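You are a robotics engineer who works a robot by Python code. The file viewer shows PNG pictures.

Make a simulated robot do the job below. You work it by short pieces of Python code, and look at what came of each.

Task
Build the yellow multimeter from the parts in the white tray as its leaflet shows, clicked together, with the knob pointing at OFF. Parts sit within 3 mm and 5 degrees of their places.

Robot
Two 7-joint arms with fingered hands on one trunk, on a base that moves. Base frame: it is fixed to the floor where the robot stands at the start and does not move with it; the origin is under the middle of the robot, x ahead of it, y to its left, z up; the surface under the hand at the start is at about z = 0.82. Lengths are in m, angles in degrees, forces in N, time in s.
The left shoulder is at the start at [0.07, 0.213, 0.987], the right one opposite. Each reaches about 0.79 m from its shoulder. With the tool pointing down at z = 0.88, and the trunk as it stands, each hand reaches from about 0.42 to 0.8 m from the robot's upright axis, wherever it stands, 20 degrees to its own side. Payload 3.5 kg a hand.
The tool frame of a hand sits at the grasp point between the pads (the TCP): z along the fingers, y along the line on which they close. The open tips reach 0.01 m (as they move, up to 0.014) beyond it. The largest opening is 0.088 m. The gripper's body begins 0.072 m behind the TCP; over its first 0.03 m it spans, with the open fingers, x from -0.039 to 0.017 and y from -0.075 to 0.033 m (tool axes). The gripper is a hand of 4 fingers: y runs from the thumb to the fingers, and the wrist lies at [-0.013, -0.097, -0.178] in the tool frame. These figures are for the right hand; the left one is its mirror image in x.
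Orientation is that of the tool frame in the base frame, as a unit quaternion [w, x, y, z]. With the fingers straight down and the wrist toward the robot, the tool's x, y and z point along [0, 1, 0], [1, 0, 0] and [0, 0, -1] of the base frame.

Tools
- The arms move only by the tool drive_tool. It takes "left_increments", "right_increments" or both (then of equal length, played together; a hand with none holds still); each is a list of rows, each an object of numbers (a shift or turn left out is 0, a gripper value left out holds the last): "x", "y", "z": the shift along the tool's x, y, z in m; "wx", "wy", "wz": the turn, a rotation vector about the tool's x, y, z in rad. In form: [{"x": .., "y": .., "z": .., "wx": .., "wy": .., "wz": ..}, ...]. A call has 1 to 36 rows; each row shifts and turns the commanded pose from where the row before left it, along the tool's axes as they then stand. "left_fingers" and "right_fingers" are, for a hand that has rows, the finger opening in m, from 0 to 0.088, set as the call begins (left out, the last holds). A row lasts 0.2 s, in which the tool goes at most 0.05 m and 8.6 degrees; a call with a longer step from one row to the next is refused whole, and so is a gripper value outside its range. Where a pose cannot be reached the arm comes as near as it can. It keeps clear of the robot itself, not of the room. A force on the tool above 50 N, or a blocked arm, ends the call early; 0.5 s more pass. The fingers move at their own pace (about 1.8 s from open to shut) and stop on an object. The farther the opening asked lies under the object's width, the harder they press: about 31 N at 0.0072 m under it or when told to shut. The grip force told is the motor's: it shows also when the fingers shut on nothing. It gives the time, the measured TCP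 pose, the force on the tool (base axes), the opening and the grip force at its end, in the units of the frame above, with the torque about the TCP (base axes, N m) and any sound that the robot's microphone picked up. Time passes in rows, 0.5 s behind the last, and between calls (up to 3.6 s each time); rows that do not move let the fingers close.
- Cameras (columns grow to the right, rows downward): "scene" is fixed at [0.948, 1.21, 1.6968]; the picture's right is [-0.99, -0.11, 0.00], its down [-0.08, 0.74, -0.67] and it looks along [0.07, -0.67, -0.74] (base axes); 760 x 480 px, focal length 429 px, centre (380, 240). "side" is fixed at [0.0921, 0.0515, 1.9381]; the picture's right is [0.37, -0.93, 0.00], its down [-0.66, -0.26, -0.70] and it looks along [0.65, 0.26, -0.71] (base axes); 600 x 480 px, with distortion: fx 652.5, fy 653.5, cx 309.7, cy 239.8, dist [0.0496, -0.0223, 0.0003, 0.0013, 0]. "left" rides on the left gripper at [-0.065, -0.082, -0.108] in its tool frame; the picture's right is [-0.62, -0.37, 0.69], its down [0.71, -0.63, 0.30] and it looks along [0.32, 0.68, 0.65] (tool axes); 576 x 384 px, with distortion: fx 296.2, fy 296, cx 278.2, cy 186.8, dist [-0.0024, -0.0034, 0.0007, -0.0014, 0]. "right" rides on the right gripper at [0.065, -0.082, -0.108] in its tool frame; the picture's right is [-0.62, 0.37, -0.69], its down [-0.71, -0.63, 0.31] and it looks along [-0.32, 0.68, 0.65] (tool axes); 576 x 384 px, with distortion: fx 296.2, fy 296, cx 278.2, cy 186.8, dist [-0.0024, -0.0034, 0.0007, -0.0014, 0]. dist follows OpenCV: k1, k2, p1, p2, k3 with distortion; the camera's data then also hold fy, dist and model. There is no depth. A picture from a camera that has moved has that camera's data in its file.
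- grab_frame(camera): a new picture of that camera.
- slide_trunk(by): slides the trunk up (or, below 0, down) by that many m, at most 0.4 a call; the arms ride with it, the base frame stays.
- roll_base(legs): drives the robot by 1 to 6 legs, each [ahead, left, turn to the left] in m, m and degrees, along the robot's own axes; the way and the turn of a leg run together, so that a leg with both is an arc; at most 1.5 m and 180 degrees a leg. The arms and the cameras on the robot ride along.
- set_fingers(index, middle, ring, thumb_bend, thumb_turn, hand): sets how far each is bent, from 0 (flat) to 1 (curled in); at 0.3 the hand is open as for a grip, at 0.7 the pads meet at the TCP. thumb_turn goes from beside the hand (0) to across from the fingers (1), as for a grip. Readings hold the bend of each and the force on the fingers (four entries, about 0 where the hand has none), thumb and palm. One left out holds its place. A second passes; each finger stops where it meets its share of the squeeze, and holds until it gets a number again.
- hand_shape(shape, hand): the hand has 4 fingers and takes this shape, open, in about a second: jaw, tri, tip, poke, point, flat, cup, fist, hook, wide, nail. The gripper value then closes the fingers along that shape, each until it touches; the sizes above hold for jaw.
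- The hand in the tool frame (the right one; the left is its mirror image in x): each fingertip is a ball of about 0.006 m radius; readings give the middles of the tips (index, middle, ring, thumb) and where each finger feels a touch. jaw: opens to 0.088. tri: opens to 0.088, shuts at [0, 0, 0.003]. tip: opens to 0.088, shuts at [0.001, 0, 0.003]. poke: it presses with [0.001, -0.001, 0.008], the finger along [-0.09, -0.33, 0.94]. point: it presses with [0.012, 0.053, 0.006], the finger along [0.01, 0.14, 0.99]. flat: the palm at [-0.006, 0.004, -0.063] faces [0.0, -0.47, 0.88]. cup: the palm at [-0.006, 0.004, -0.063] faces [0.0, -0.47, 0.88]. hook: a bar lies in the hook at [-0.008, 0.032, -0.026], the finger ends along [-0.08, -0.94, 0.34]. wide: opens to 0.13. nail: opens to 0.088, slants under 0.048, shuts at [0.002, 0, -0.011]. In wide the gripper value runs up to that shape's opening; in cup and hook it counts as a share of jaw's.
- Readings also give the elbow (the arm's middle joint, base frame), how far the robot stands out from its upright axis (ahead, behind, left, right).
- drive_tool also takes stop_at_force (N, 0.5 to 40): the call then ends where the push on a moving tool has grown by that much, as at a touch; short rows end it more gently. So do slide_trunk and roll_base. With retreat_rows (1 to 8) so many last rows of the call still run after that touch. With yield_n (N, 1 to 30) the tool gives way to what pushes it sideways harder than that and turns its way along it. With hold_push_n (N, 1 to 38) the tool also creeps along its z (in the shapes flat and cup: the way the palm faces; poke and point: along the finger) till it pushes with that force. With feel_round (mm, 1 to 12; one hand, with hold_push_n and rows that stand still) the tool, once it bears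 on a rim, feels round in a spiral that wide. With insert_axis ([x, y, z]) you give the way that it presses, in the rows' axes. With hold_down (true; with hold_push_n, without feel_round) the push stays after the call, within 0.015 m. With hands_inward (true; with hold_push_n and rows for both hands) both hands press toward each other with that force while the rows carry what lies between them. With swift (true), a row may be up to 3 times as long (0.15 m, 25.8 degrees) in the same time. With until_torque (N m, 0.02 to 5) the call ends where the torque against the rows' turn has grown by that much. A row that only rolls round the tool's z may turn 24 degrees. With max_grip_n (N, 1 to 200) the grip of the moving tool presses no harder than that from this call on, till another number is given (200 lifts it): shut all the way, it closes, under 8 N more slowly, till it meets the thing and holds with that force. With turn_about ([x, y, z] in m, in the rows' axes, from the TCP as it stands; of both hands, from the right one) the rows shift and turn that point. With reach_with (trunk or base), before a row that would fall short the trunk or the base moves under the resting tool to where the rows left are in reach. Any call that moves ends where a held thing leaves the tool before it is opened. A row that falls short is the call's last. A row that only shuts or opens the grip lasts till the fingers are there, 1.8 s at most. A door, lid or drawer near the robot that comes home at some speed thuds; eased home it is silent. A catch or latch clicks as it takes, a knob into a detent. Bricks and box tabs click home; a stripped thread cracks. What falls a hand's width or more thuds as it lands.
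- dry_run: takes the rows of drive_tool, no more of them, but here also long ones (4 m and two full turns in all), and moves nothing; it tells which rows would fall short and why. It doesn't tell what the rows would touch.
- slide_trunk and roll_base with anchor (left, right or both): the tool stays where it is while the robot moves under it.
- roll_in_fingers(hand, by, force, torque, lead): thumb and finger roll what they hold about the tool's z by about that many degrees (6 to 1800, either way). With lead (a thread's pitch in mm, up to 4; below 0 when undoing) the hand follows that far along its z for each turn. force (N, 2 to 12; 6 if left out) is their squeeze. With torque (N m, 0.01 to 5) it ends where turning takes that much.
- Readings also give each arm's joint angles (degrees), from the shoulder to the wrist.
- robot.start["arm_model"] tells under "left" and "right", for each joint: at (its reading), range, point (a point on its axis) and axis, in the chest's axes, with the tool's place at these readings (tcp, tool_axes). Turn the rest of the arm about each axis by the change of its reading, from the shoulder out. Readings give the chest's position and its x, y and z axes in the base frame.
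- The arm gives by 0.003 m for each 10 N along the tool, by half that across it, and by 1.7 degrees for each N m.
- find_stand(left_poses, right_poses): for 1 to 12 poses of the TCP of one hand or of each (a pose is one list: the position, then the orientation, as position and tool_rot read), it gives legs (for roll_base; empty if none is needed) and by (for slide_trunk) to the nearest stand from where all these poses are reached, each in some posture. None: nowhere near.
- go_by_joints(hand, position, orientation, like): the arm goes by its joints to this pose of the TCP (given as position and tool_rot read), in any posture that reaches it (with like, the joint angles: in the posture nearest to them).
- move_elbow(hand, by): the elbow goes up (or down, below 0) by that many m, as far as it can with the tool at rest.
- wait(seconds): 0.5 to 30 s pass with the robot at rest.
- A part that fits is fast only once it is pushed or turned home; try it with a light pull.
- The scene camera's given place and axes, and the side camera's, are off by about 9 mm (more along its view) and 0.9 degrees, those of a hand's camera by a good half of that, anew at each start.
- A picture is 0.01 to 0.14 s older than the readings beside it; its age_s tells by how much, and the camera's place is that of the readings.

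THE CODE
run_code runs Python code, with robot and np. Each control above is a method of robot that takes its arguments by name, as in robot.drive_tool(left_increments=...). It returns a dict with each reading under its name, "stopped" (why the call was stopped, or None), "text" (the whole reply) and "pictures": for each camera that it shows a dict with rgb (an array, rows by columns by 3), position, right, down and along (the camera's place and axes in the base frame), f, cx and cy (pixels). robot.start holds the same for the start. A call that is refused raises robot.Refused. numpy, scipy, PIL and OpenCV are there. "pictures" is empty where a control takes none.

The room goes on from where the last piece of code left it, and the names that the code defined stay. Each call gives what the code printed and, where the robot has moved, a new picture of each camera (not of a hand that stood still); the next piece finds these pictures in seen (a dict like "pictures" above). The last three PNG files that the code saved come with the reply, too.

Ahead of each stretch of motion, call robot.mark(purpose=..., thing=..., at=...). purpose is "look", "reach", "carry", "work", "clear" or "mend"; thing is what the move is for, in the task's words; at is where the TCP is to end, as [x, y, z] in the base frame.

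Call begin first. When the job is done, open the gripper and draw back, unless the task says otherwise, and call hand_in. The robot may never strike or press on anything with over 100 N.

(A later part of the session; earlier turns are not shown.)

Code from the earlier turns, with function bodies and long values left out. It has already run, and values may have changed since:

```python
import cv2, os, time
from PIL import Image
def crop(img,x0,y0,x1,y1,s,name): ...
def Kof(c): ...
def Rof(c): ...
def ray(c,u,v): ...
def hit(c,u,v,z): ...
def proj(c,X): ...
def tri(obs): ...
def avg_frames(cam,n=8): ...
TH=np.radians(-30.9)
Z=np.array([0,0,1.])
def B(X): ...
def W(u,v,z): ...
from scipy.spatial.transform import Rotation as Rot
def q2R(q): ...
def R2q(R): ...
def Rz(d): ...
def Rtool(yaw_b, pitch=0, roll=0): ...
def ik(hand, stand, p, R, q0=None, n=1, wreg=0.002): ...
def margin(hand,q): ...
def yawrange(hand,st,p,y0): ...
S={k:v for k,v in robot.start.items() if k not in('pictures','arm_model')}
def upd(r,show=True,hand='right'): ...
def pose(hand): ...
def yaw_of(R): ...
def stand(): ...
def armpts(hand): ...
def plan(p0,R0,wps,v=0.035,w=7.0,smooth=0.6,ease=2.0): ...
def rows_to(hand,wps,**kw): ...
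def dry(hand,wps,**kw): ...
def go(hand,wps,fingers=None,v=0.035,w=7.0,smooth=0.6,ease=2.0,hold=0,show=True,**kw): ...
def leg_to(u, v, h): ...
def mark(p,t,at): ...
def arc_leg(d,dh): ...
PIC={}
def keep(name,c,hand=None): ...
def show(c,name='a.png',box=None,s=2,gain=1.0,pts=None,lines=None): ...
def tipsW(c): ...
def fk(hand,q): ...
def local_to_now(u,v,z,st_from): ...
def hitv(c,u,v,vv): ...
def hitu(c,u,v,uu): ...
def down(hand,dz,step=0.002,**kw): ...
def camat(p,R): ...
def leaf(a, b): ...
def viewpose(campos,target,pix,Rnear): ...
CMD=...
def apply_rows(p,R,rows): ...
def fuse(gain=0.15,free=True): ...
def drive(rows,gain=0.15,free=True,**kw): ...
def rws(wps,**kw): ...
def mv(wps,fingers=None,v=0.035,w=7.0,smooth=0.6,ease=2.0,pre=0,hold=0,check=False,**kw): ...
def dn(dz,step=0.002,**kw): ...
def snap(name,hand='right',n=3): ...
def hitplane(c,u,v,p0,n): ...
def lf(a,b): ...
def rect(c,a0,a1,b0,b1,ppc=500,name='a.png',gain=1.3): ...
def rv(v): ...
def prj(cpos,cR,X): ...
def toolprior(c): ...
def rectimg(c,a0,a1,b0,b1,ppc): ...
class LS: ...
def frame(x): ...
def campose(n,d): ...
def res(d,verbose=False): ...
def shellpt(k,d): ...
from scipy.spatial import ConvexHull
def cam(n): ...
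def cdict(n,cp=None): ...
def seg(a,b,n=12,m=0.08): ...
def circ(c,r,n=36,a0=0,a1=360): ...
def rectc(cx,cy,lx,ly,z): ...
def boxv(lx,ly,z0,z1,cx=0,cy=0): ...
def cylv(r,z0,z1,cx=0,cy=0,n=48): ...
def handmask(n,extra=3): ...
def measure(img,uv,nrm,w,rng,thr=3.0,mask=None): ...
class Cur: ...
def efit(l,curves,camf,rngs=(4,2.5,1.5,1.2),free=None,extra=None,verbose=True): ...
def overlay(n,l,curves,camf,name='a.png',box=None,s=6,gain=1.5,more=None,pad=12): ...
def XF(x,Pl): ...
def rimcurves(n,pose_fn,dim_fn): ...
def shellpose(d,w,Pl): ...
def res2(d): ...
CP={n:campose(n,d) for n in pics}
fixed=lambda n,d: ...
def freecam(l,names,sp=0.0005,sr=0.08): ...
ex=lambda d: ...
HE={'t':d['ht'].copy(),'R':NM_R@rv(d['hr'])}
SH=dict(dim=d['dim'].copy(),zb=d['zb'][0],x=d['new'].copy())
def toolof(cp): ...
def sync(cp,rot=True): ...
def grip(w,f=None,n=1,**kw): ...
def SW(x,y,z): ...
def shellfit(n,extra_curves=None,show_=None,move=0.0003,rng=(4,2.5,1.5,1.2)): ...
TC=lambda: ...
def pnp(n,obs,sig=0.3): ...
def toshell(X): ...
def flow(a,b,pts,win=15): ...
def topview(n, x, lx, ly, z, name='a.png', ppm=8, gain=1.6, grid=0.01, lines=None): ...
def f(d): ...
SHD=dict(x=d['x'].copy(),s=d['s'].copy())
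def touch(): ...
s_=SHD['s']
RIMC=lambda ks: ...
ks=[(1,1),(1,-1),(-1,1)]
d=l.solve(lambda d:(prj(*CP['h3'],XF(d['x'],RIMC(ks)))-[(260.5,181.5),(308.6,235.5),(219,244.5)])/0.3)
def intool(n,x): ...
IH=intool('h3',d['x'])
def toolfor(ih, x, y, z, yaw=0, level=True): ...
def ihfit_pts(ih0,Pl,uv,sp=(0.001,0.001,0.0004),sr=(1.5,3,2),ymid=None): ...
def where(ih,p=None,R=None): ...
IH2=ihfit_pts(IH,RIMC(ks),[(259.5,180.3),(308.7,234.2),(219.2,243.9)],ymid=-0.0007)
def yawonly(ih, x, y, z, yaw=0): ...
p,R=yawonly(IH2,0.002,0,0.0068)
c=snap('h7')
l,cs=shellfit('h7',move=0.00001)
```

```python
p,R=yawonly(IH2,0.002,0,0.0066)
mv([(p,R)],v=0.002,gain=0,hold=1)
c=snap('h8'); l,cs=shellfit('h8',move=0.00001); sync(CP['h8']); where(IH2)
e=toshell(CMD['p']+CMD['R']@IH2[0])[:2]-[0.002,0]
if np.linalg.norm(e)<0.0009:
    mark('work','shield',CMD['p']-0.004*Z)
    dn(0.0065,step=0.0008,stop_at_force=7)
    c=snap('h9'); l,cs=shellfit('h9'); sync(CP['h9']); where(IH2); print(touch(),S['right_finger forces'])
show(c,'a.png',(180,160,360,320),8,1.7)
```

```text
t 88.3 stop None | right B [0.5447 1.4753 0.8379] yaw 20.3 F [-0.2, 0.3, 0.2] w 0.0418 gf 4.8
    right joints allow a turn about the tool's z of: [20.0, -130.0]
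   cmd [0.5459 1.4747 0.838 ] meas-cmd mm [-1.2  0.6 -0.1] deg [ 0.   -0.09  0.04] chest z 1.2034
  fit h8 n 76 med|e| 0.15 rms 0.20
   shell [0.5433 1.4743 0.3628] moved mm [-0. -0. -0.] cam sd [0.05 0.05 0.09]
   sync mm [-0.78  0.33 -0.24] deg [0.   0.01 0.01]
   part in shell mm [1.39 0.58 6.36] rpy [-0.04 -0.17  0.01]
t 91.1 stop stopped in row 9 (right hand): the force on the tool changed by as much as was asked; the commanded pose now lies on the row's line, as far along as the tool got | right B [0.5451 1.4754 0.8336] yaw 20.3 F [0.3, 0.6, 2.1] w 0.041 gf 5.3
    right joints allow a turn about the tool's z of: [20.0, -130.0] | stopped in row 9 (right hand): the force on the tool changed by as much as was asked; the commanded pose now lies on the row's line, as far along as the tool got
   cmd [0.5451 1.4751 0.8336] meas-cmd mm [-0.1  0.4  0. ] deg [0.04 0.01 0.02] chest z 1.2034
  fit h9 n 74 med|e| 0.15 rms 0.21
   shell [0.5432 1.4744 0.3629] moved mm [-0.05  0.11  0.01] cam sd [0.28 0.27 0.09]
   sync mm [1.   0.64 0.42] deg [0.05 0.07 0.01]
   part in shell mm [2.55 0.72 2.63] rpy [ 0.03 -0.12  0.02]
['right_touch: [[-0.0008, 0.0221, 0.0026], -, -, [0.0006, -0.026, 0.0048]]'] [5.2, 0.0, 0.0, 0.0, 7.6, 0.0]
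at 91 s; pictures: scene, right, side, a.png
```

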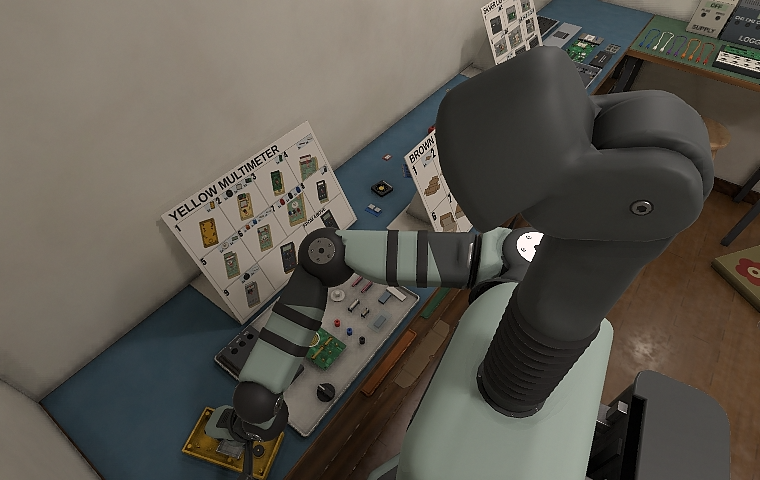

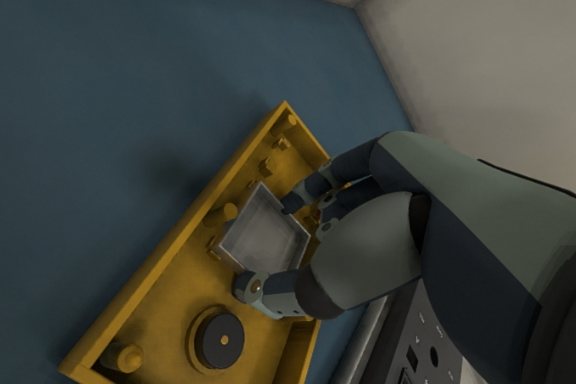

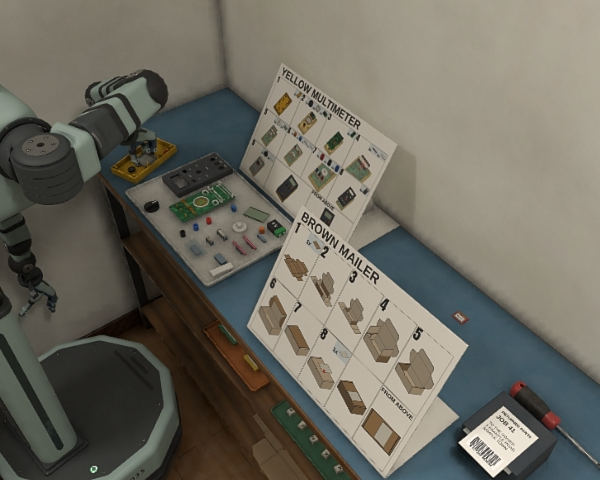

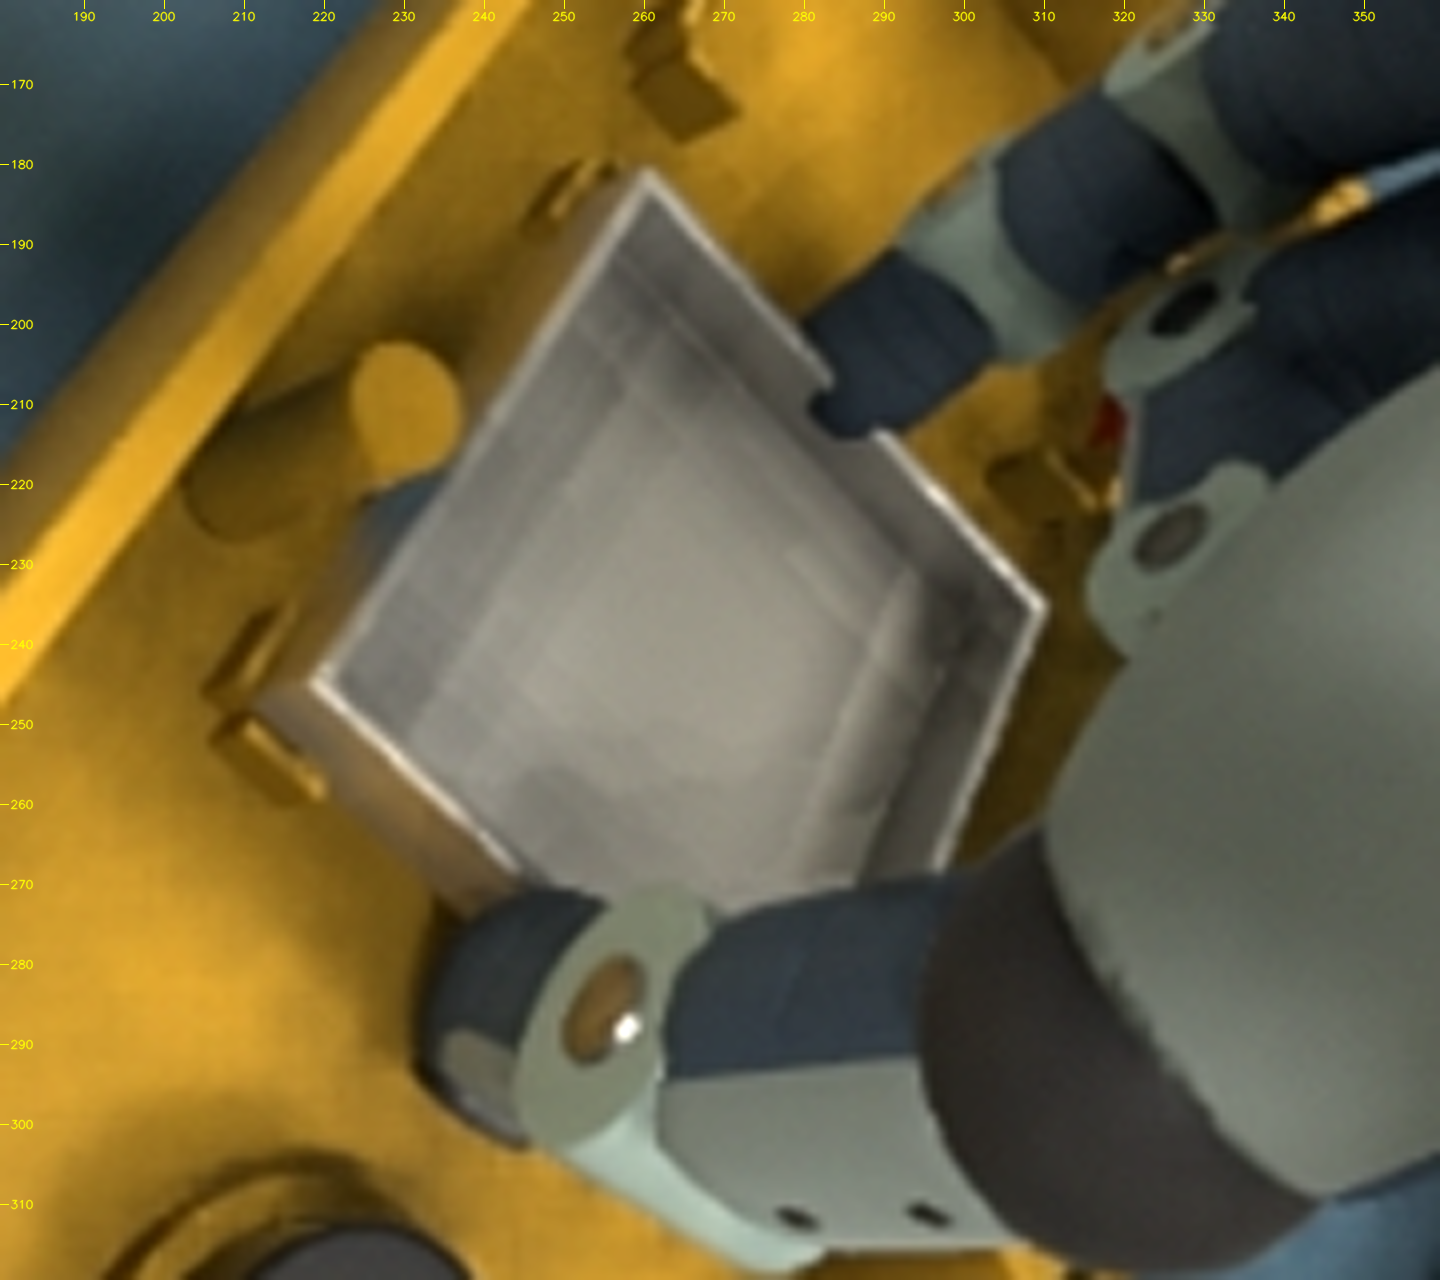

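```python
IH3=ihfit_pts(IH2,RIMC(ks),[(260.3,181.6),(309.6,235.3),(219.2,244.7)]); where(IH3)
mark('work','shield',SW(0.002,0,0.013))
mv([(CMD['p']+0.012*Z,CMD['R'])],fingers=0.049,v=0.006,pre=1,gain=0)
c=snap('h10'); show(c,'a.png',(170,160,350,320),7,1.7)
grip(0.006,5)
dn(0.016,step=0.002,stop_at_force=10); print(touch(),S['right_finger forces'])
c=snap('h11'); show(c,'b.png',(170,160,350,320),7,1.7)
```

```text
in hand [-0.1  -0.96  9.02] [-0.33 -0.5   0.44] sd [0.21 0.3  0.34] [0.42 0.44 0.19] res [ 0.   0.1 -0.1 -0.1 -0.  -0. ]
   part in shell mm [2.26 0.16 2.72] rpy [-0.48 -0.44 -0.42]
t 93.4 stop None | right B [0.5448 1.4742 0.8448] yaw 20.3 F [0.9, 0.0, 0.1] w 0.0492 gf 0.0
    right joints allow a turn about the tool's z of: [20.0, -130.0]
   cmd [0.5461 1.4757 0.846 ] meas-cmd mm [-1.3 -1.5 -1.2] deg [-0.05 -0.17  0.01] chest z 1.2035
t 94.8 stop None | right B [0.5449 1.4742 0.8446] yaw 20.3 F [-0.8, 0.1, 0.4] w 0.0057 gf 0.1
    right joints allow a turn about the tool's z of: [20.0, -130.0]
   cmd [0.5461 1.4757 0.846 ] meas-cmd mm [-1.2 -1.5 -1.4] deg [-0.05 -0.17  0.01] chest z 1.2035
   tips [[0.0009, 0.0082, 0.0029], [-0.0068, -0.0027, -0.0398], [-0.02, -0.0058, -0.0472], [0.0005, -0.0092, 0.0025]] ff [0.0, 0.0, 0.0, 0.0, 0.0, 0.0]
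t 97.2 stop stopped in row 8 (right hand): the force on the tool changed by as much as was asked; the commanded pose now lies on the row's line, as far along as the tool got | right B [0.5451 1.4759 0.8346] yaw 20.3 F [0.4, 0.4, 3.0] w 0.0066 gf 0.1
    right joints allow a turn about the tool's z of: [20.0, -130.0] | stopped in row 8 (right hand): the force on the tool changed by as much as was asked; the commanded pose now lies on the row's line, as far along as the tool got
   cmd [0.5461 1.4757 0.8346] meas-cmd mm [-1.   0.2  0. ] deg [-0.05 -0.17  0.01] chest z 1.2034
['right_touch: [[0.0032, 0.0111, 0.0097], -, -, [0.0029, -0.0129, 0.0098]]'] [2.2, 0.1, 0.0, 0.0, 0.7, 0.0]
at 97 s; pictures: scene, right, side, a.png, b.png
```

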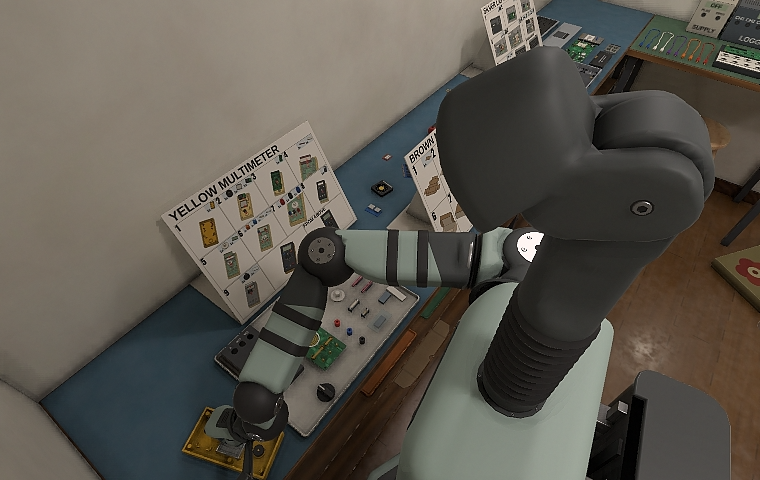

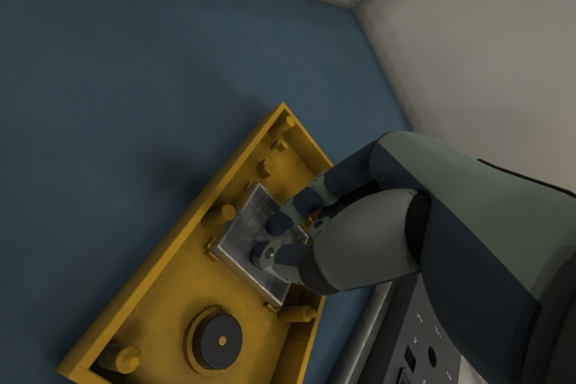

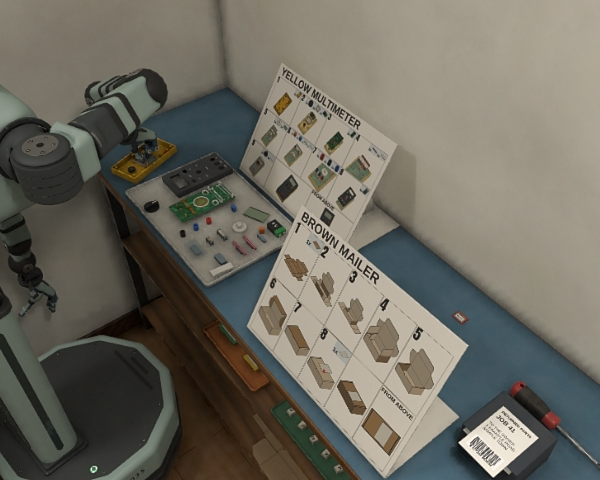

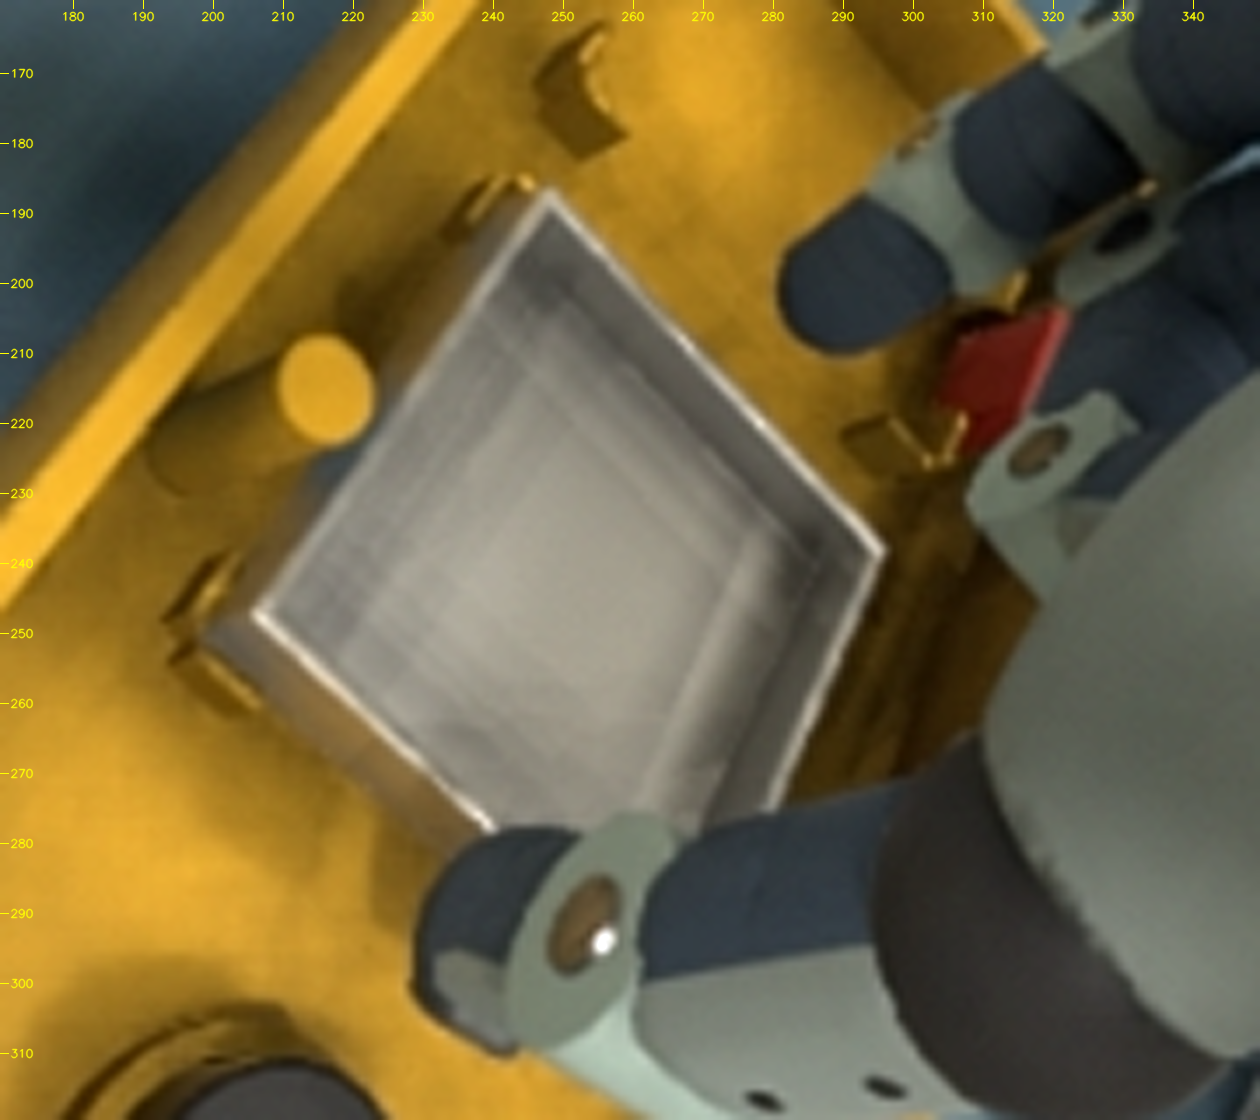

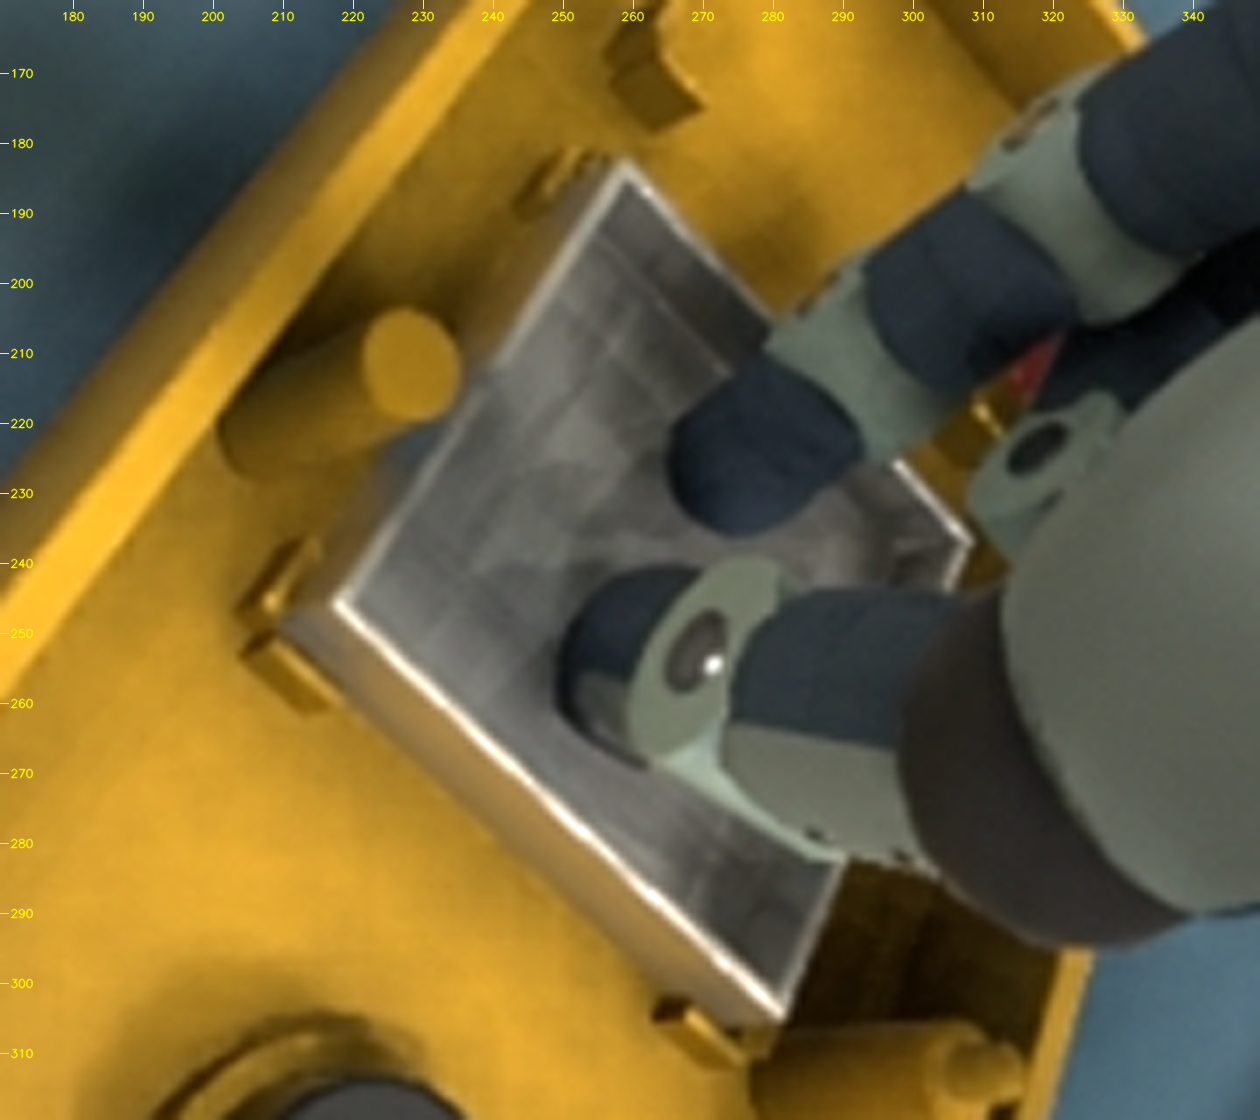

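```python
drive([{}]*8,hold_push_n=18); print(touch(),S['right_finger forces'])
c=snap('h12'); l,cs=shellfit('h12'); sync(CP['h12']); show(c,'b.png',(170,160,350,320),7,1.7)
rect(PIC['t3'],1.3,2.0,0,0.7,1900,'a.png')
```

```text
t 99.2 stop None | right B [0.5452 1.4755 0.8329] yaw 20.3 F [-3.1, 0.7, 16.3] w 0.0084 gf 4.9
    right joints allow a turn about the tool's z of: [20.0, -130.0]
   cmd [0.5461 1.4757 0.8329] meas-cmd mm [-1.  -0.2  0. ] deg [ 0.2  -0.14  0.08] chest z 1.204
['right_touch: [-, -, -, [0.0024, -0.0082, 0.0077]]'] [0.0, 0.0, 0.0, 0.0, 16.6, 0.0]
  fit h12 n 76 med|e| 0.13 rms 0.21
   shell [0.5432 1.4745 0.3625] moved mm [ 0.04  0.1  -0.02] cam sd [0.28 0.27 0.09]
   sync mm [-0.92 -0.05  0.54] deg [0.08 0.02 0.07]
at 99 s; pictures: scene, side, b.png, a.png
```

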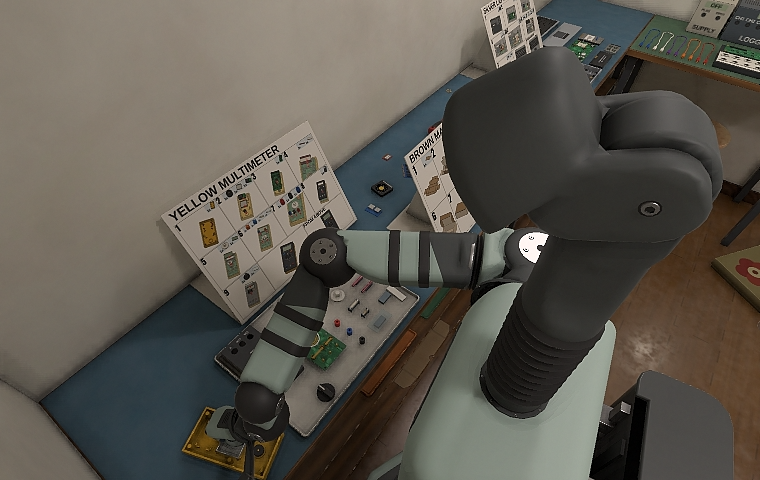

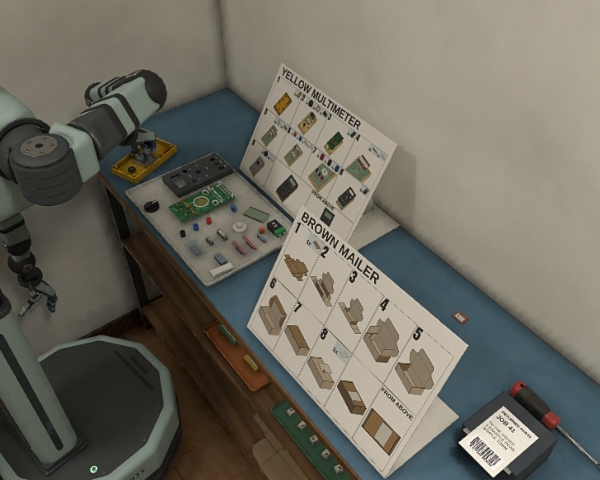

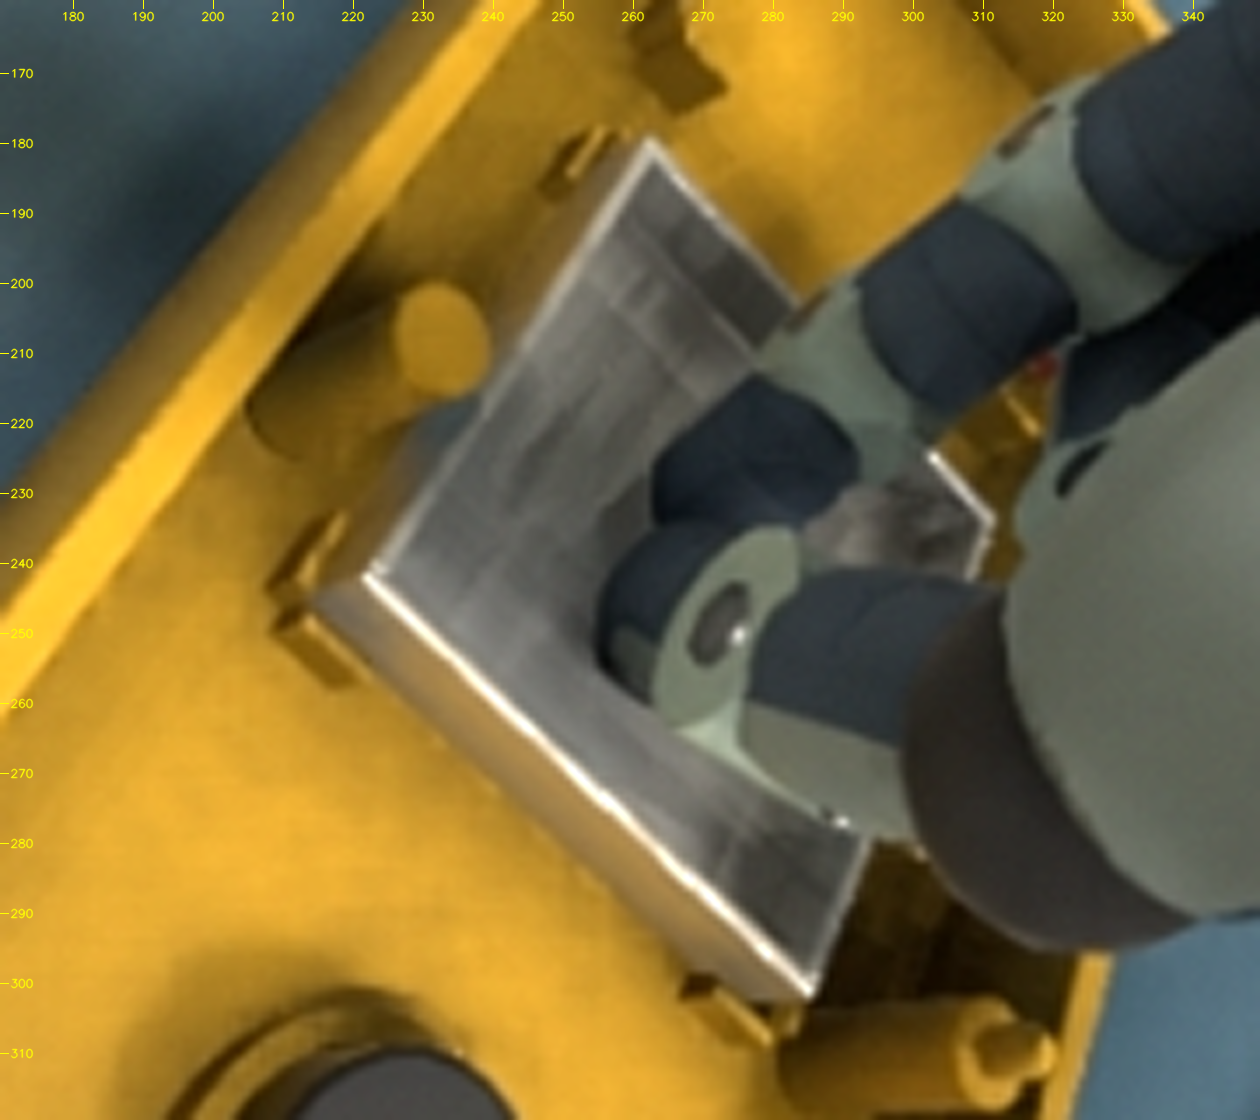

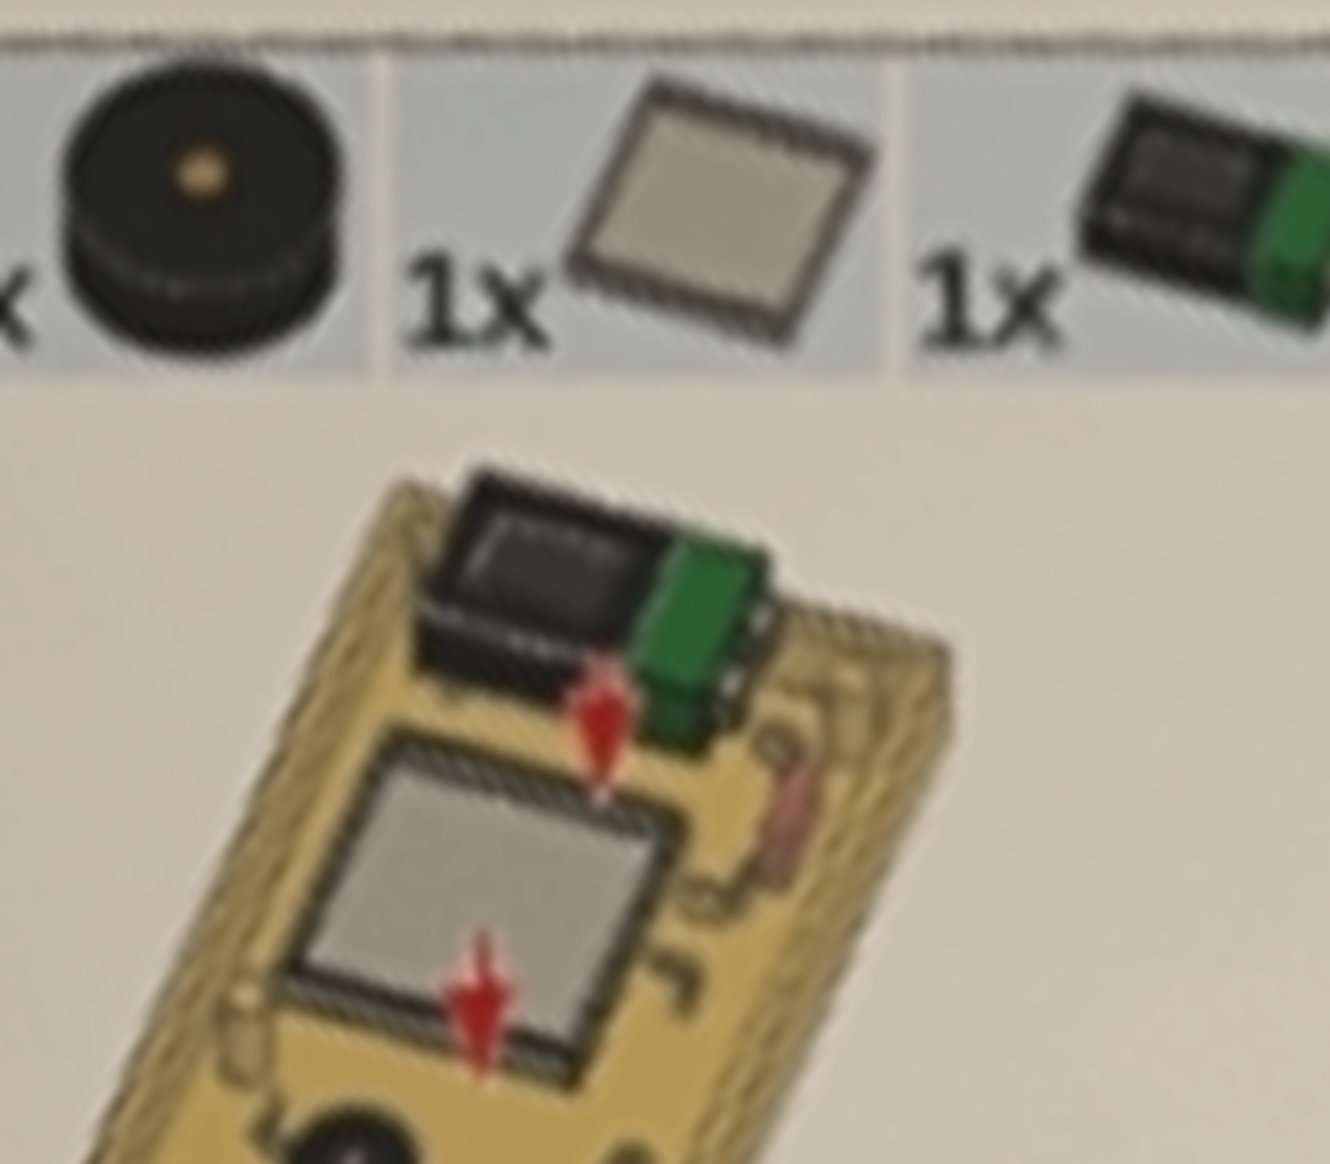

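```python
def fitinshell(n,Pl,uv,x0,sz=0.001,st=3):
    l=LS(); l.add('t',x0[:3],[.005,.005,sz]); l.add('r',[0,0,np.radians(x0[3])],np.radians([st,st,10]))
    xs=[*SH['x'][:2],SH['zb'],SH['x'][2]]
    f=lambda d:((prj(*cam(n),XF(xs,Pl@rv(d['r']).T+d['t']))-np.array(uv))/0.3).ravel()
    d=l.solve(f); print('   in shell mm',(d['t']*1e3).round(2),'deg',np.degrees(d['r']).round(2),'sd',(l.sd['t']*1e3).round(2),'res',(f(d)*.3).round(1)); return d
fitinshell('h12',RIMC([(1,1),(1,-1),(-1,1),(-1,-1)]),[(262.5,180),(311,234),(222.3,241.7),(285.3,301.5)],[0.002,0,0.003,0],sz=0.002)
# tray registry
OBJ={}
def boxfit(name,x0,s0,views,w,sx=(.01,.01,.0003,.3),ss=(.004,.004,.003),rngs=(4,2.5,1.5,1.2),shw=None,keep=None,thr=3.0):
    l=LS(); l.add('x',x0,sx); l.add('s',s0,ss)
    cs=[Cur(n,lambda d:XF(d['x'],boxv(d['s'][0],d['s'][1],0,d['s'][2])),w,hull=True,thr=thr,keep=(keep or {}).get(n)) for n in views]
    d=efit(l,cs,fixed,rngs=rngs,verbose=False); OBJ[name]=dict(x=d['x'].copy(),s=d['s'].copy(),w=w)
    r=np.concatenate([c.res(d,cam(c.pic))*c.sig for c in cs])
    print(name,d['x'][:3].round(4),'yaw %.1f'%np.degrees(d['x'][3]),'size',(d['s']*1e3).round(1),'sd',(l.sd['x'][:3]*1e3).round(2),'n',len(r),'med %.2f'%np.median(np.abs(r)))
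    if shw:
        ims=[]
        for n,c in zip(views,cs):
            uv=prj(*cam(n),c.fn(d)); h=ConvexHull(uv).vertices; lo=uv.min(0)-10; hi=uv.max(0)+10
            s=min(10,int(440/(hi-lo).max())); show(PIC[n],'_t.png',(*lo,*hi),max(s,3),1.5,lines=[uv[np.r_[h,h[0]]]]); im=np.array(Image.open('_t.png')); os.remove('_t.png')
            pad=np.zeros((480,480,3),np.uint8); im=im[:480,:480]; pad[:im.shape[0],:im.shape[1]]=im; ims.append(pad)
        Image.fromarray(np.hstack(ims)).save(shw)
    return OBJ[name]
ZT=0.8248
boxfit('bat',[0.6692,1.040,ZT,0],[0.024,0.045,0.016],['t4','r8','b1'],(-.5,-.2,-.3),shw='a.png')
boxfit('risW',[0.512,1.040,ZT,0],[0.0153,0.031,0.007],['t4','b1','b3'],(-1,0,0),shw='b.png')
c=cdict('t4'); print('narrow riser',[B(hit(c,*uv,0.8318)) for uv in [(194,239),(200,235.5),(220.3,266),(214.7,271)]])
print('orange top',[B(hit(c,*uv,0.838)) for uv in [(205,218.3),(217.5,218.3),(218.3,229.5),(206,229.5)]])
print('orange',[B(tri([(cdict('t4'),*a),(cdict('b1'),*b)])[0]) for a,b in [((205,218.3),(345,324)),((217.5,218.3),(349.5,317.8)),((218.3,229.5),(356,332.5)),((206,229.5),(351,339.3))]])
```

```text
in shell mm [2.04 0.51 3.51] deg [-0.09  0.57 -0.72] sd [0.3  0.25 0.37] res [-0.  -0.1  0.   0.1  0.   0.  -0.  -0.1]
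bat [0.6698 1.0403 0.8248] yaw 0.6 size [25.  43.8 15.8] sd [0.08 0.05 0.12] n 160 med 0.15
risW [0.5121 1.0398 0.8248] yaw 0.1 size [16.1 31.5  7.1] sd [0.04 0.04 0.17] n 162 med 0.13
narrow riser [array([0.6233, 1.0539, 0.8318]), array([0.6292, 1.0532, 0.8318]), array([0.6293, 1.0236, 0.8318]), array([0.6228, 1.0238, 0.8318])]
orange top [array([0.6375, 1.0625, 0.838 ]), array([0.6474, 1.0565, 0.838 ]), array([0.6422, 1.0489, 0.838 ]), array([0.6327, 1.055 , 0.838 ])]
orange [array([0.6422, 1.0616, 0.8314]), array([0.6389, 1.06  , 0.8425]), array([0.6344, 1.0512, 0.8482]), array([0.6364, 1.052 , 0.8387])]
at 99 s; pictures: a.png, b.png
```

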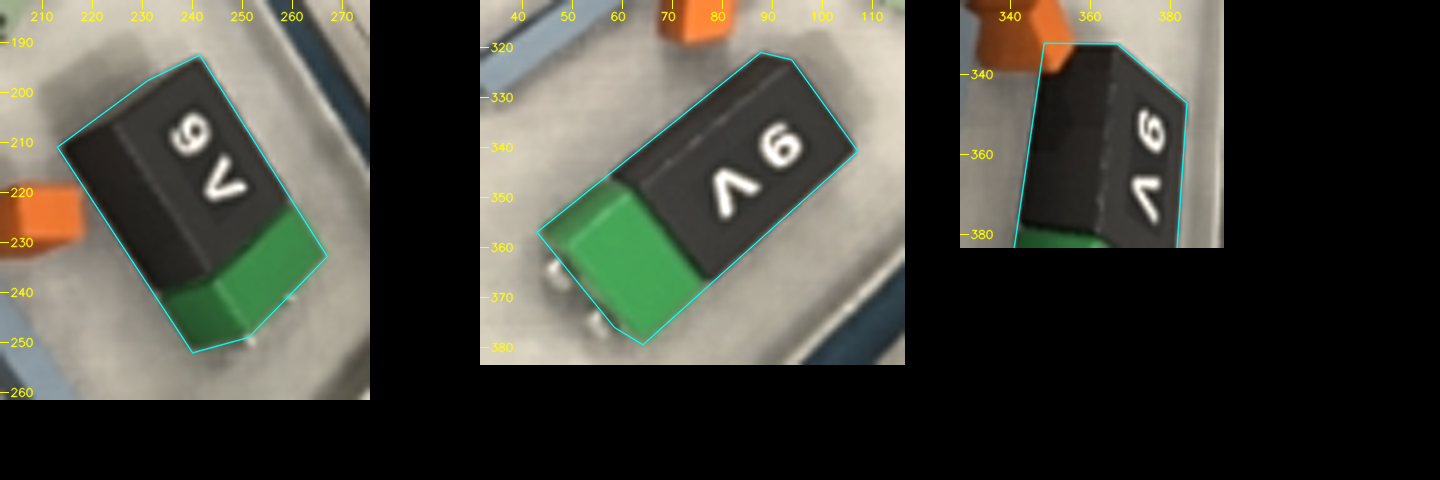

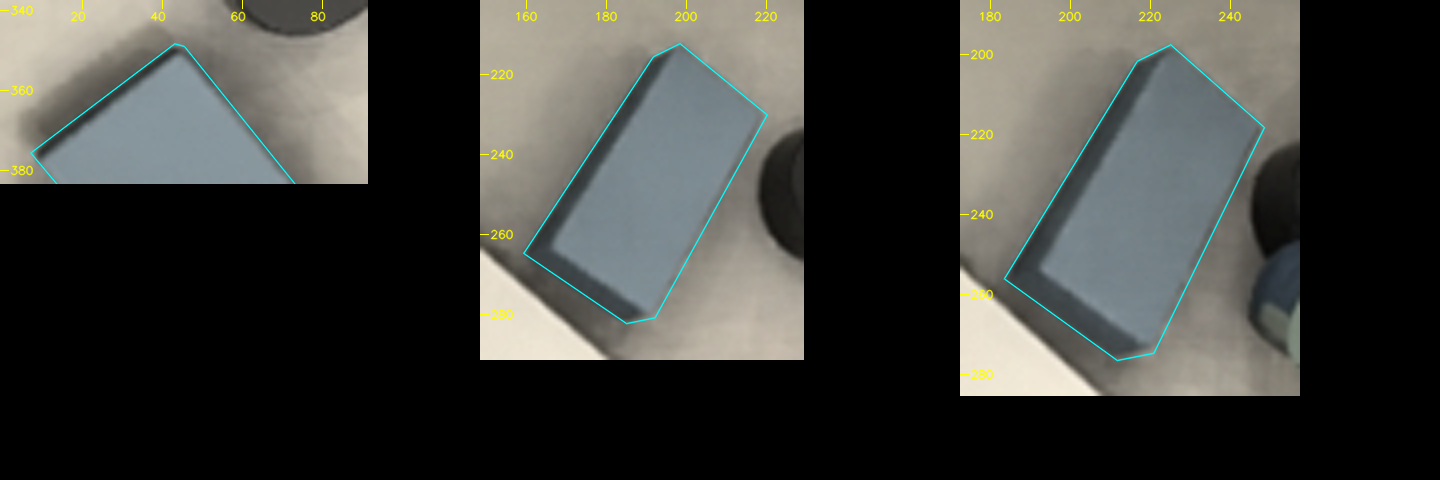

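```python
bx=OBJ['bat']['x']
mark('reach','9 V battery',W(bx[0],bx[1],0.84))
R=Rtool(0.6)
mv([(np.r_[CMD['p'][:2],0.885],CMD['R']),(W(0.655,1.08,0.895),Rtool(3)),(W(bx[0],bx[1],0.868),R)],fingers=0.032,check=True,hold=1)
c=snap('a0',n=1)
upd(robot.wait(seconds=0.6)); fuse(free=False)
c=snap('a1'); print(S['right_fingertips'],S['right_joint angles'])
print(flow('a0','a1',[(255,235),(200,250),(150,200)]))
show(c,'a.png',s=2.5,gain=1.4); show(c,'b.png',(170,160,350,320),7,1.6)
```

```text
t 103.7 stop None | right B [0.6688 1.0402 0.8616] yaw 0.4 F [-0.2, 1.0, -1.3] w 0.0321 gf 0.0
    right joints allow a turn about the tool's z of: [130.0, -230.0]
   cmd [0.6698 1.0403 0.868 ] meas-cmd mm [-1.  -0.2 -6.4] deg [ 0.06  0.1  -0.21] chest z 1.2033
t 104.3 stop None | right B [0.6686 1.0403 0.8616] yaw 0.5 F [0.9, 0.5, 0.0] w 0.0321 gf 0.1
   cmd [0.6696 1.0403 0.867 ] meas-cmd mm [-1.   0.  -5.4] deg [-0.05  0.14 -0.08] chest z 1.2033
[[-0.0011, 0.0232, 0.0038], [-0.0075, -0.0033, -0.04], [-0.0213, -0.0063, -0.0463], [-0.0004, -0.0232, 0.0019]] [103.9, 61.2, 46.6, 109.8, 33.1, 32.1, -45.2]
[[ 0.5   0.37  0.95]
 [ 0.28 -0.21  0.99]
 [-2.15 -0.92  0.99]]
at 104 s; pictures: scene, right, side, a.png, b.png
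```

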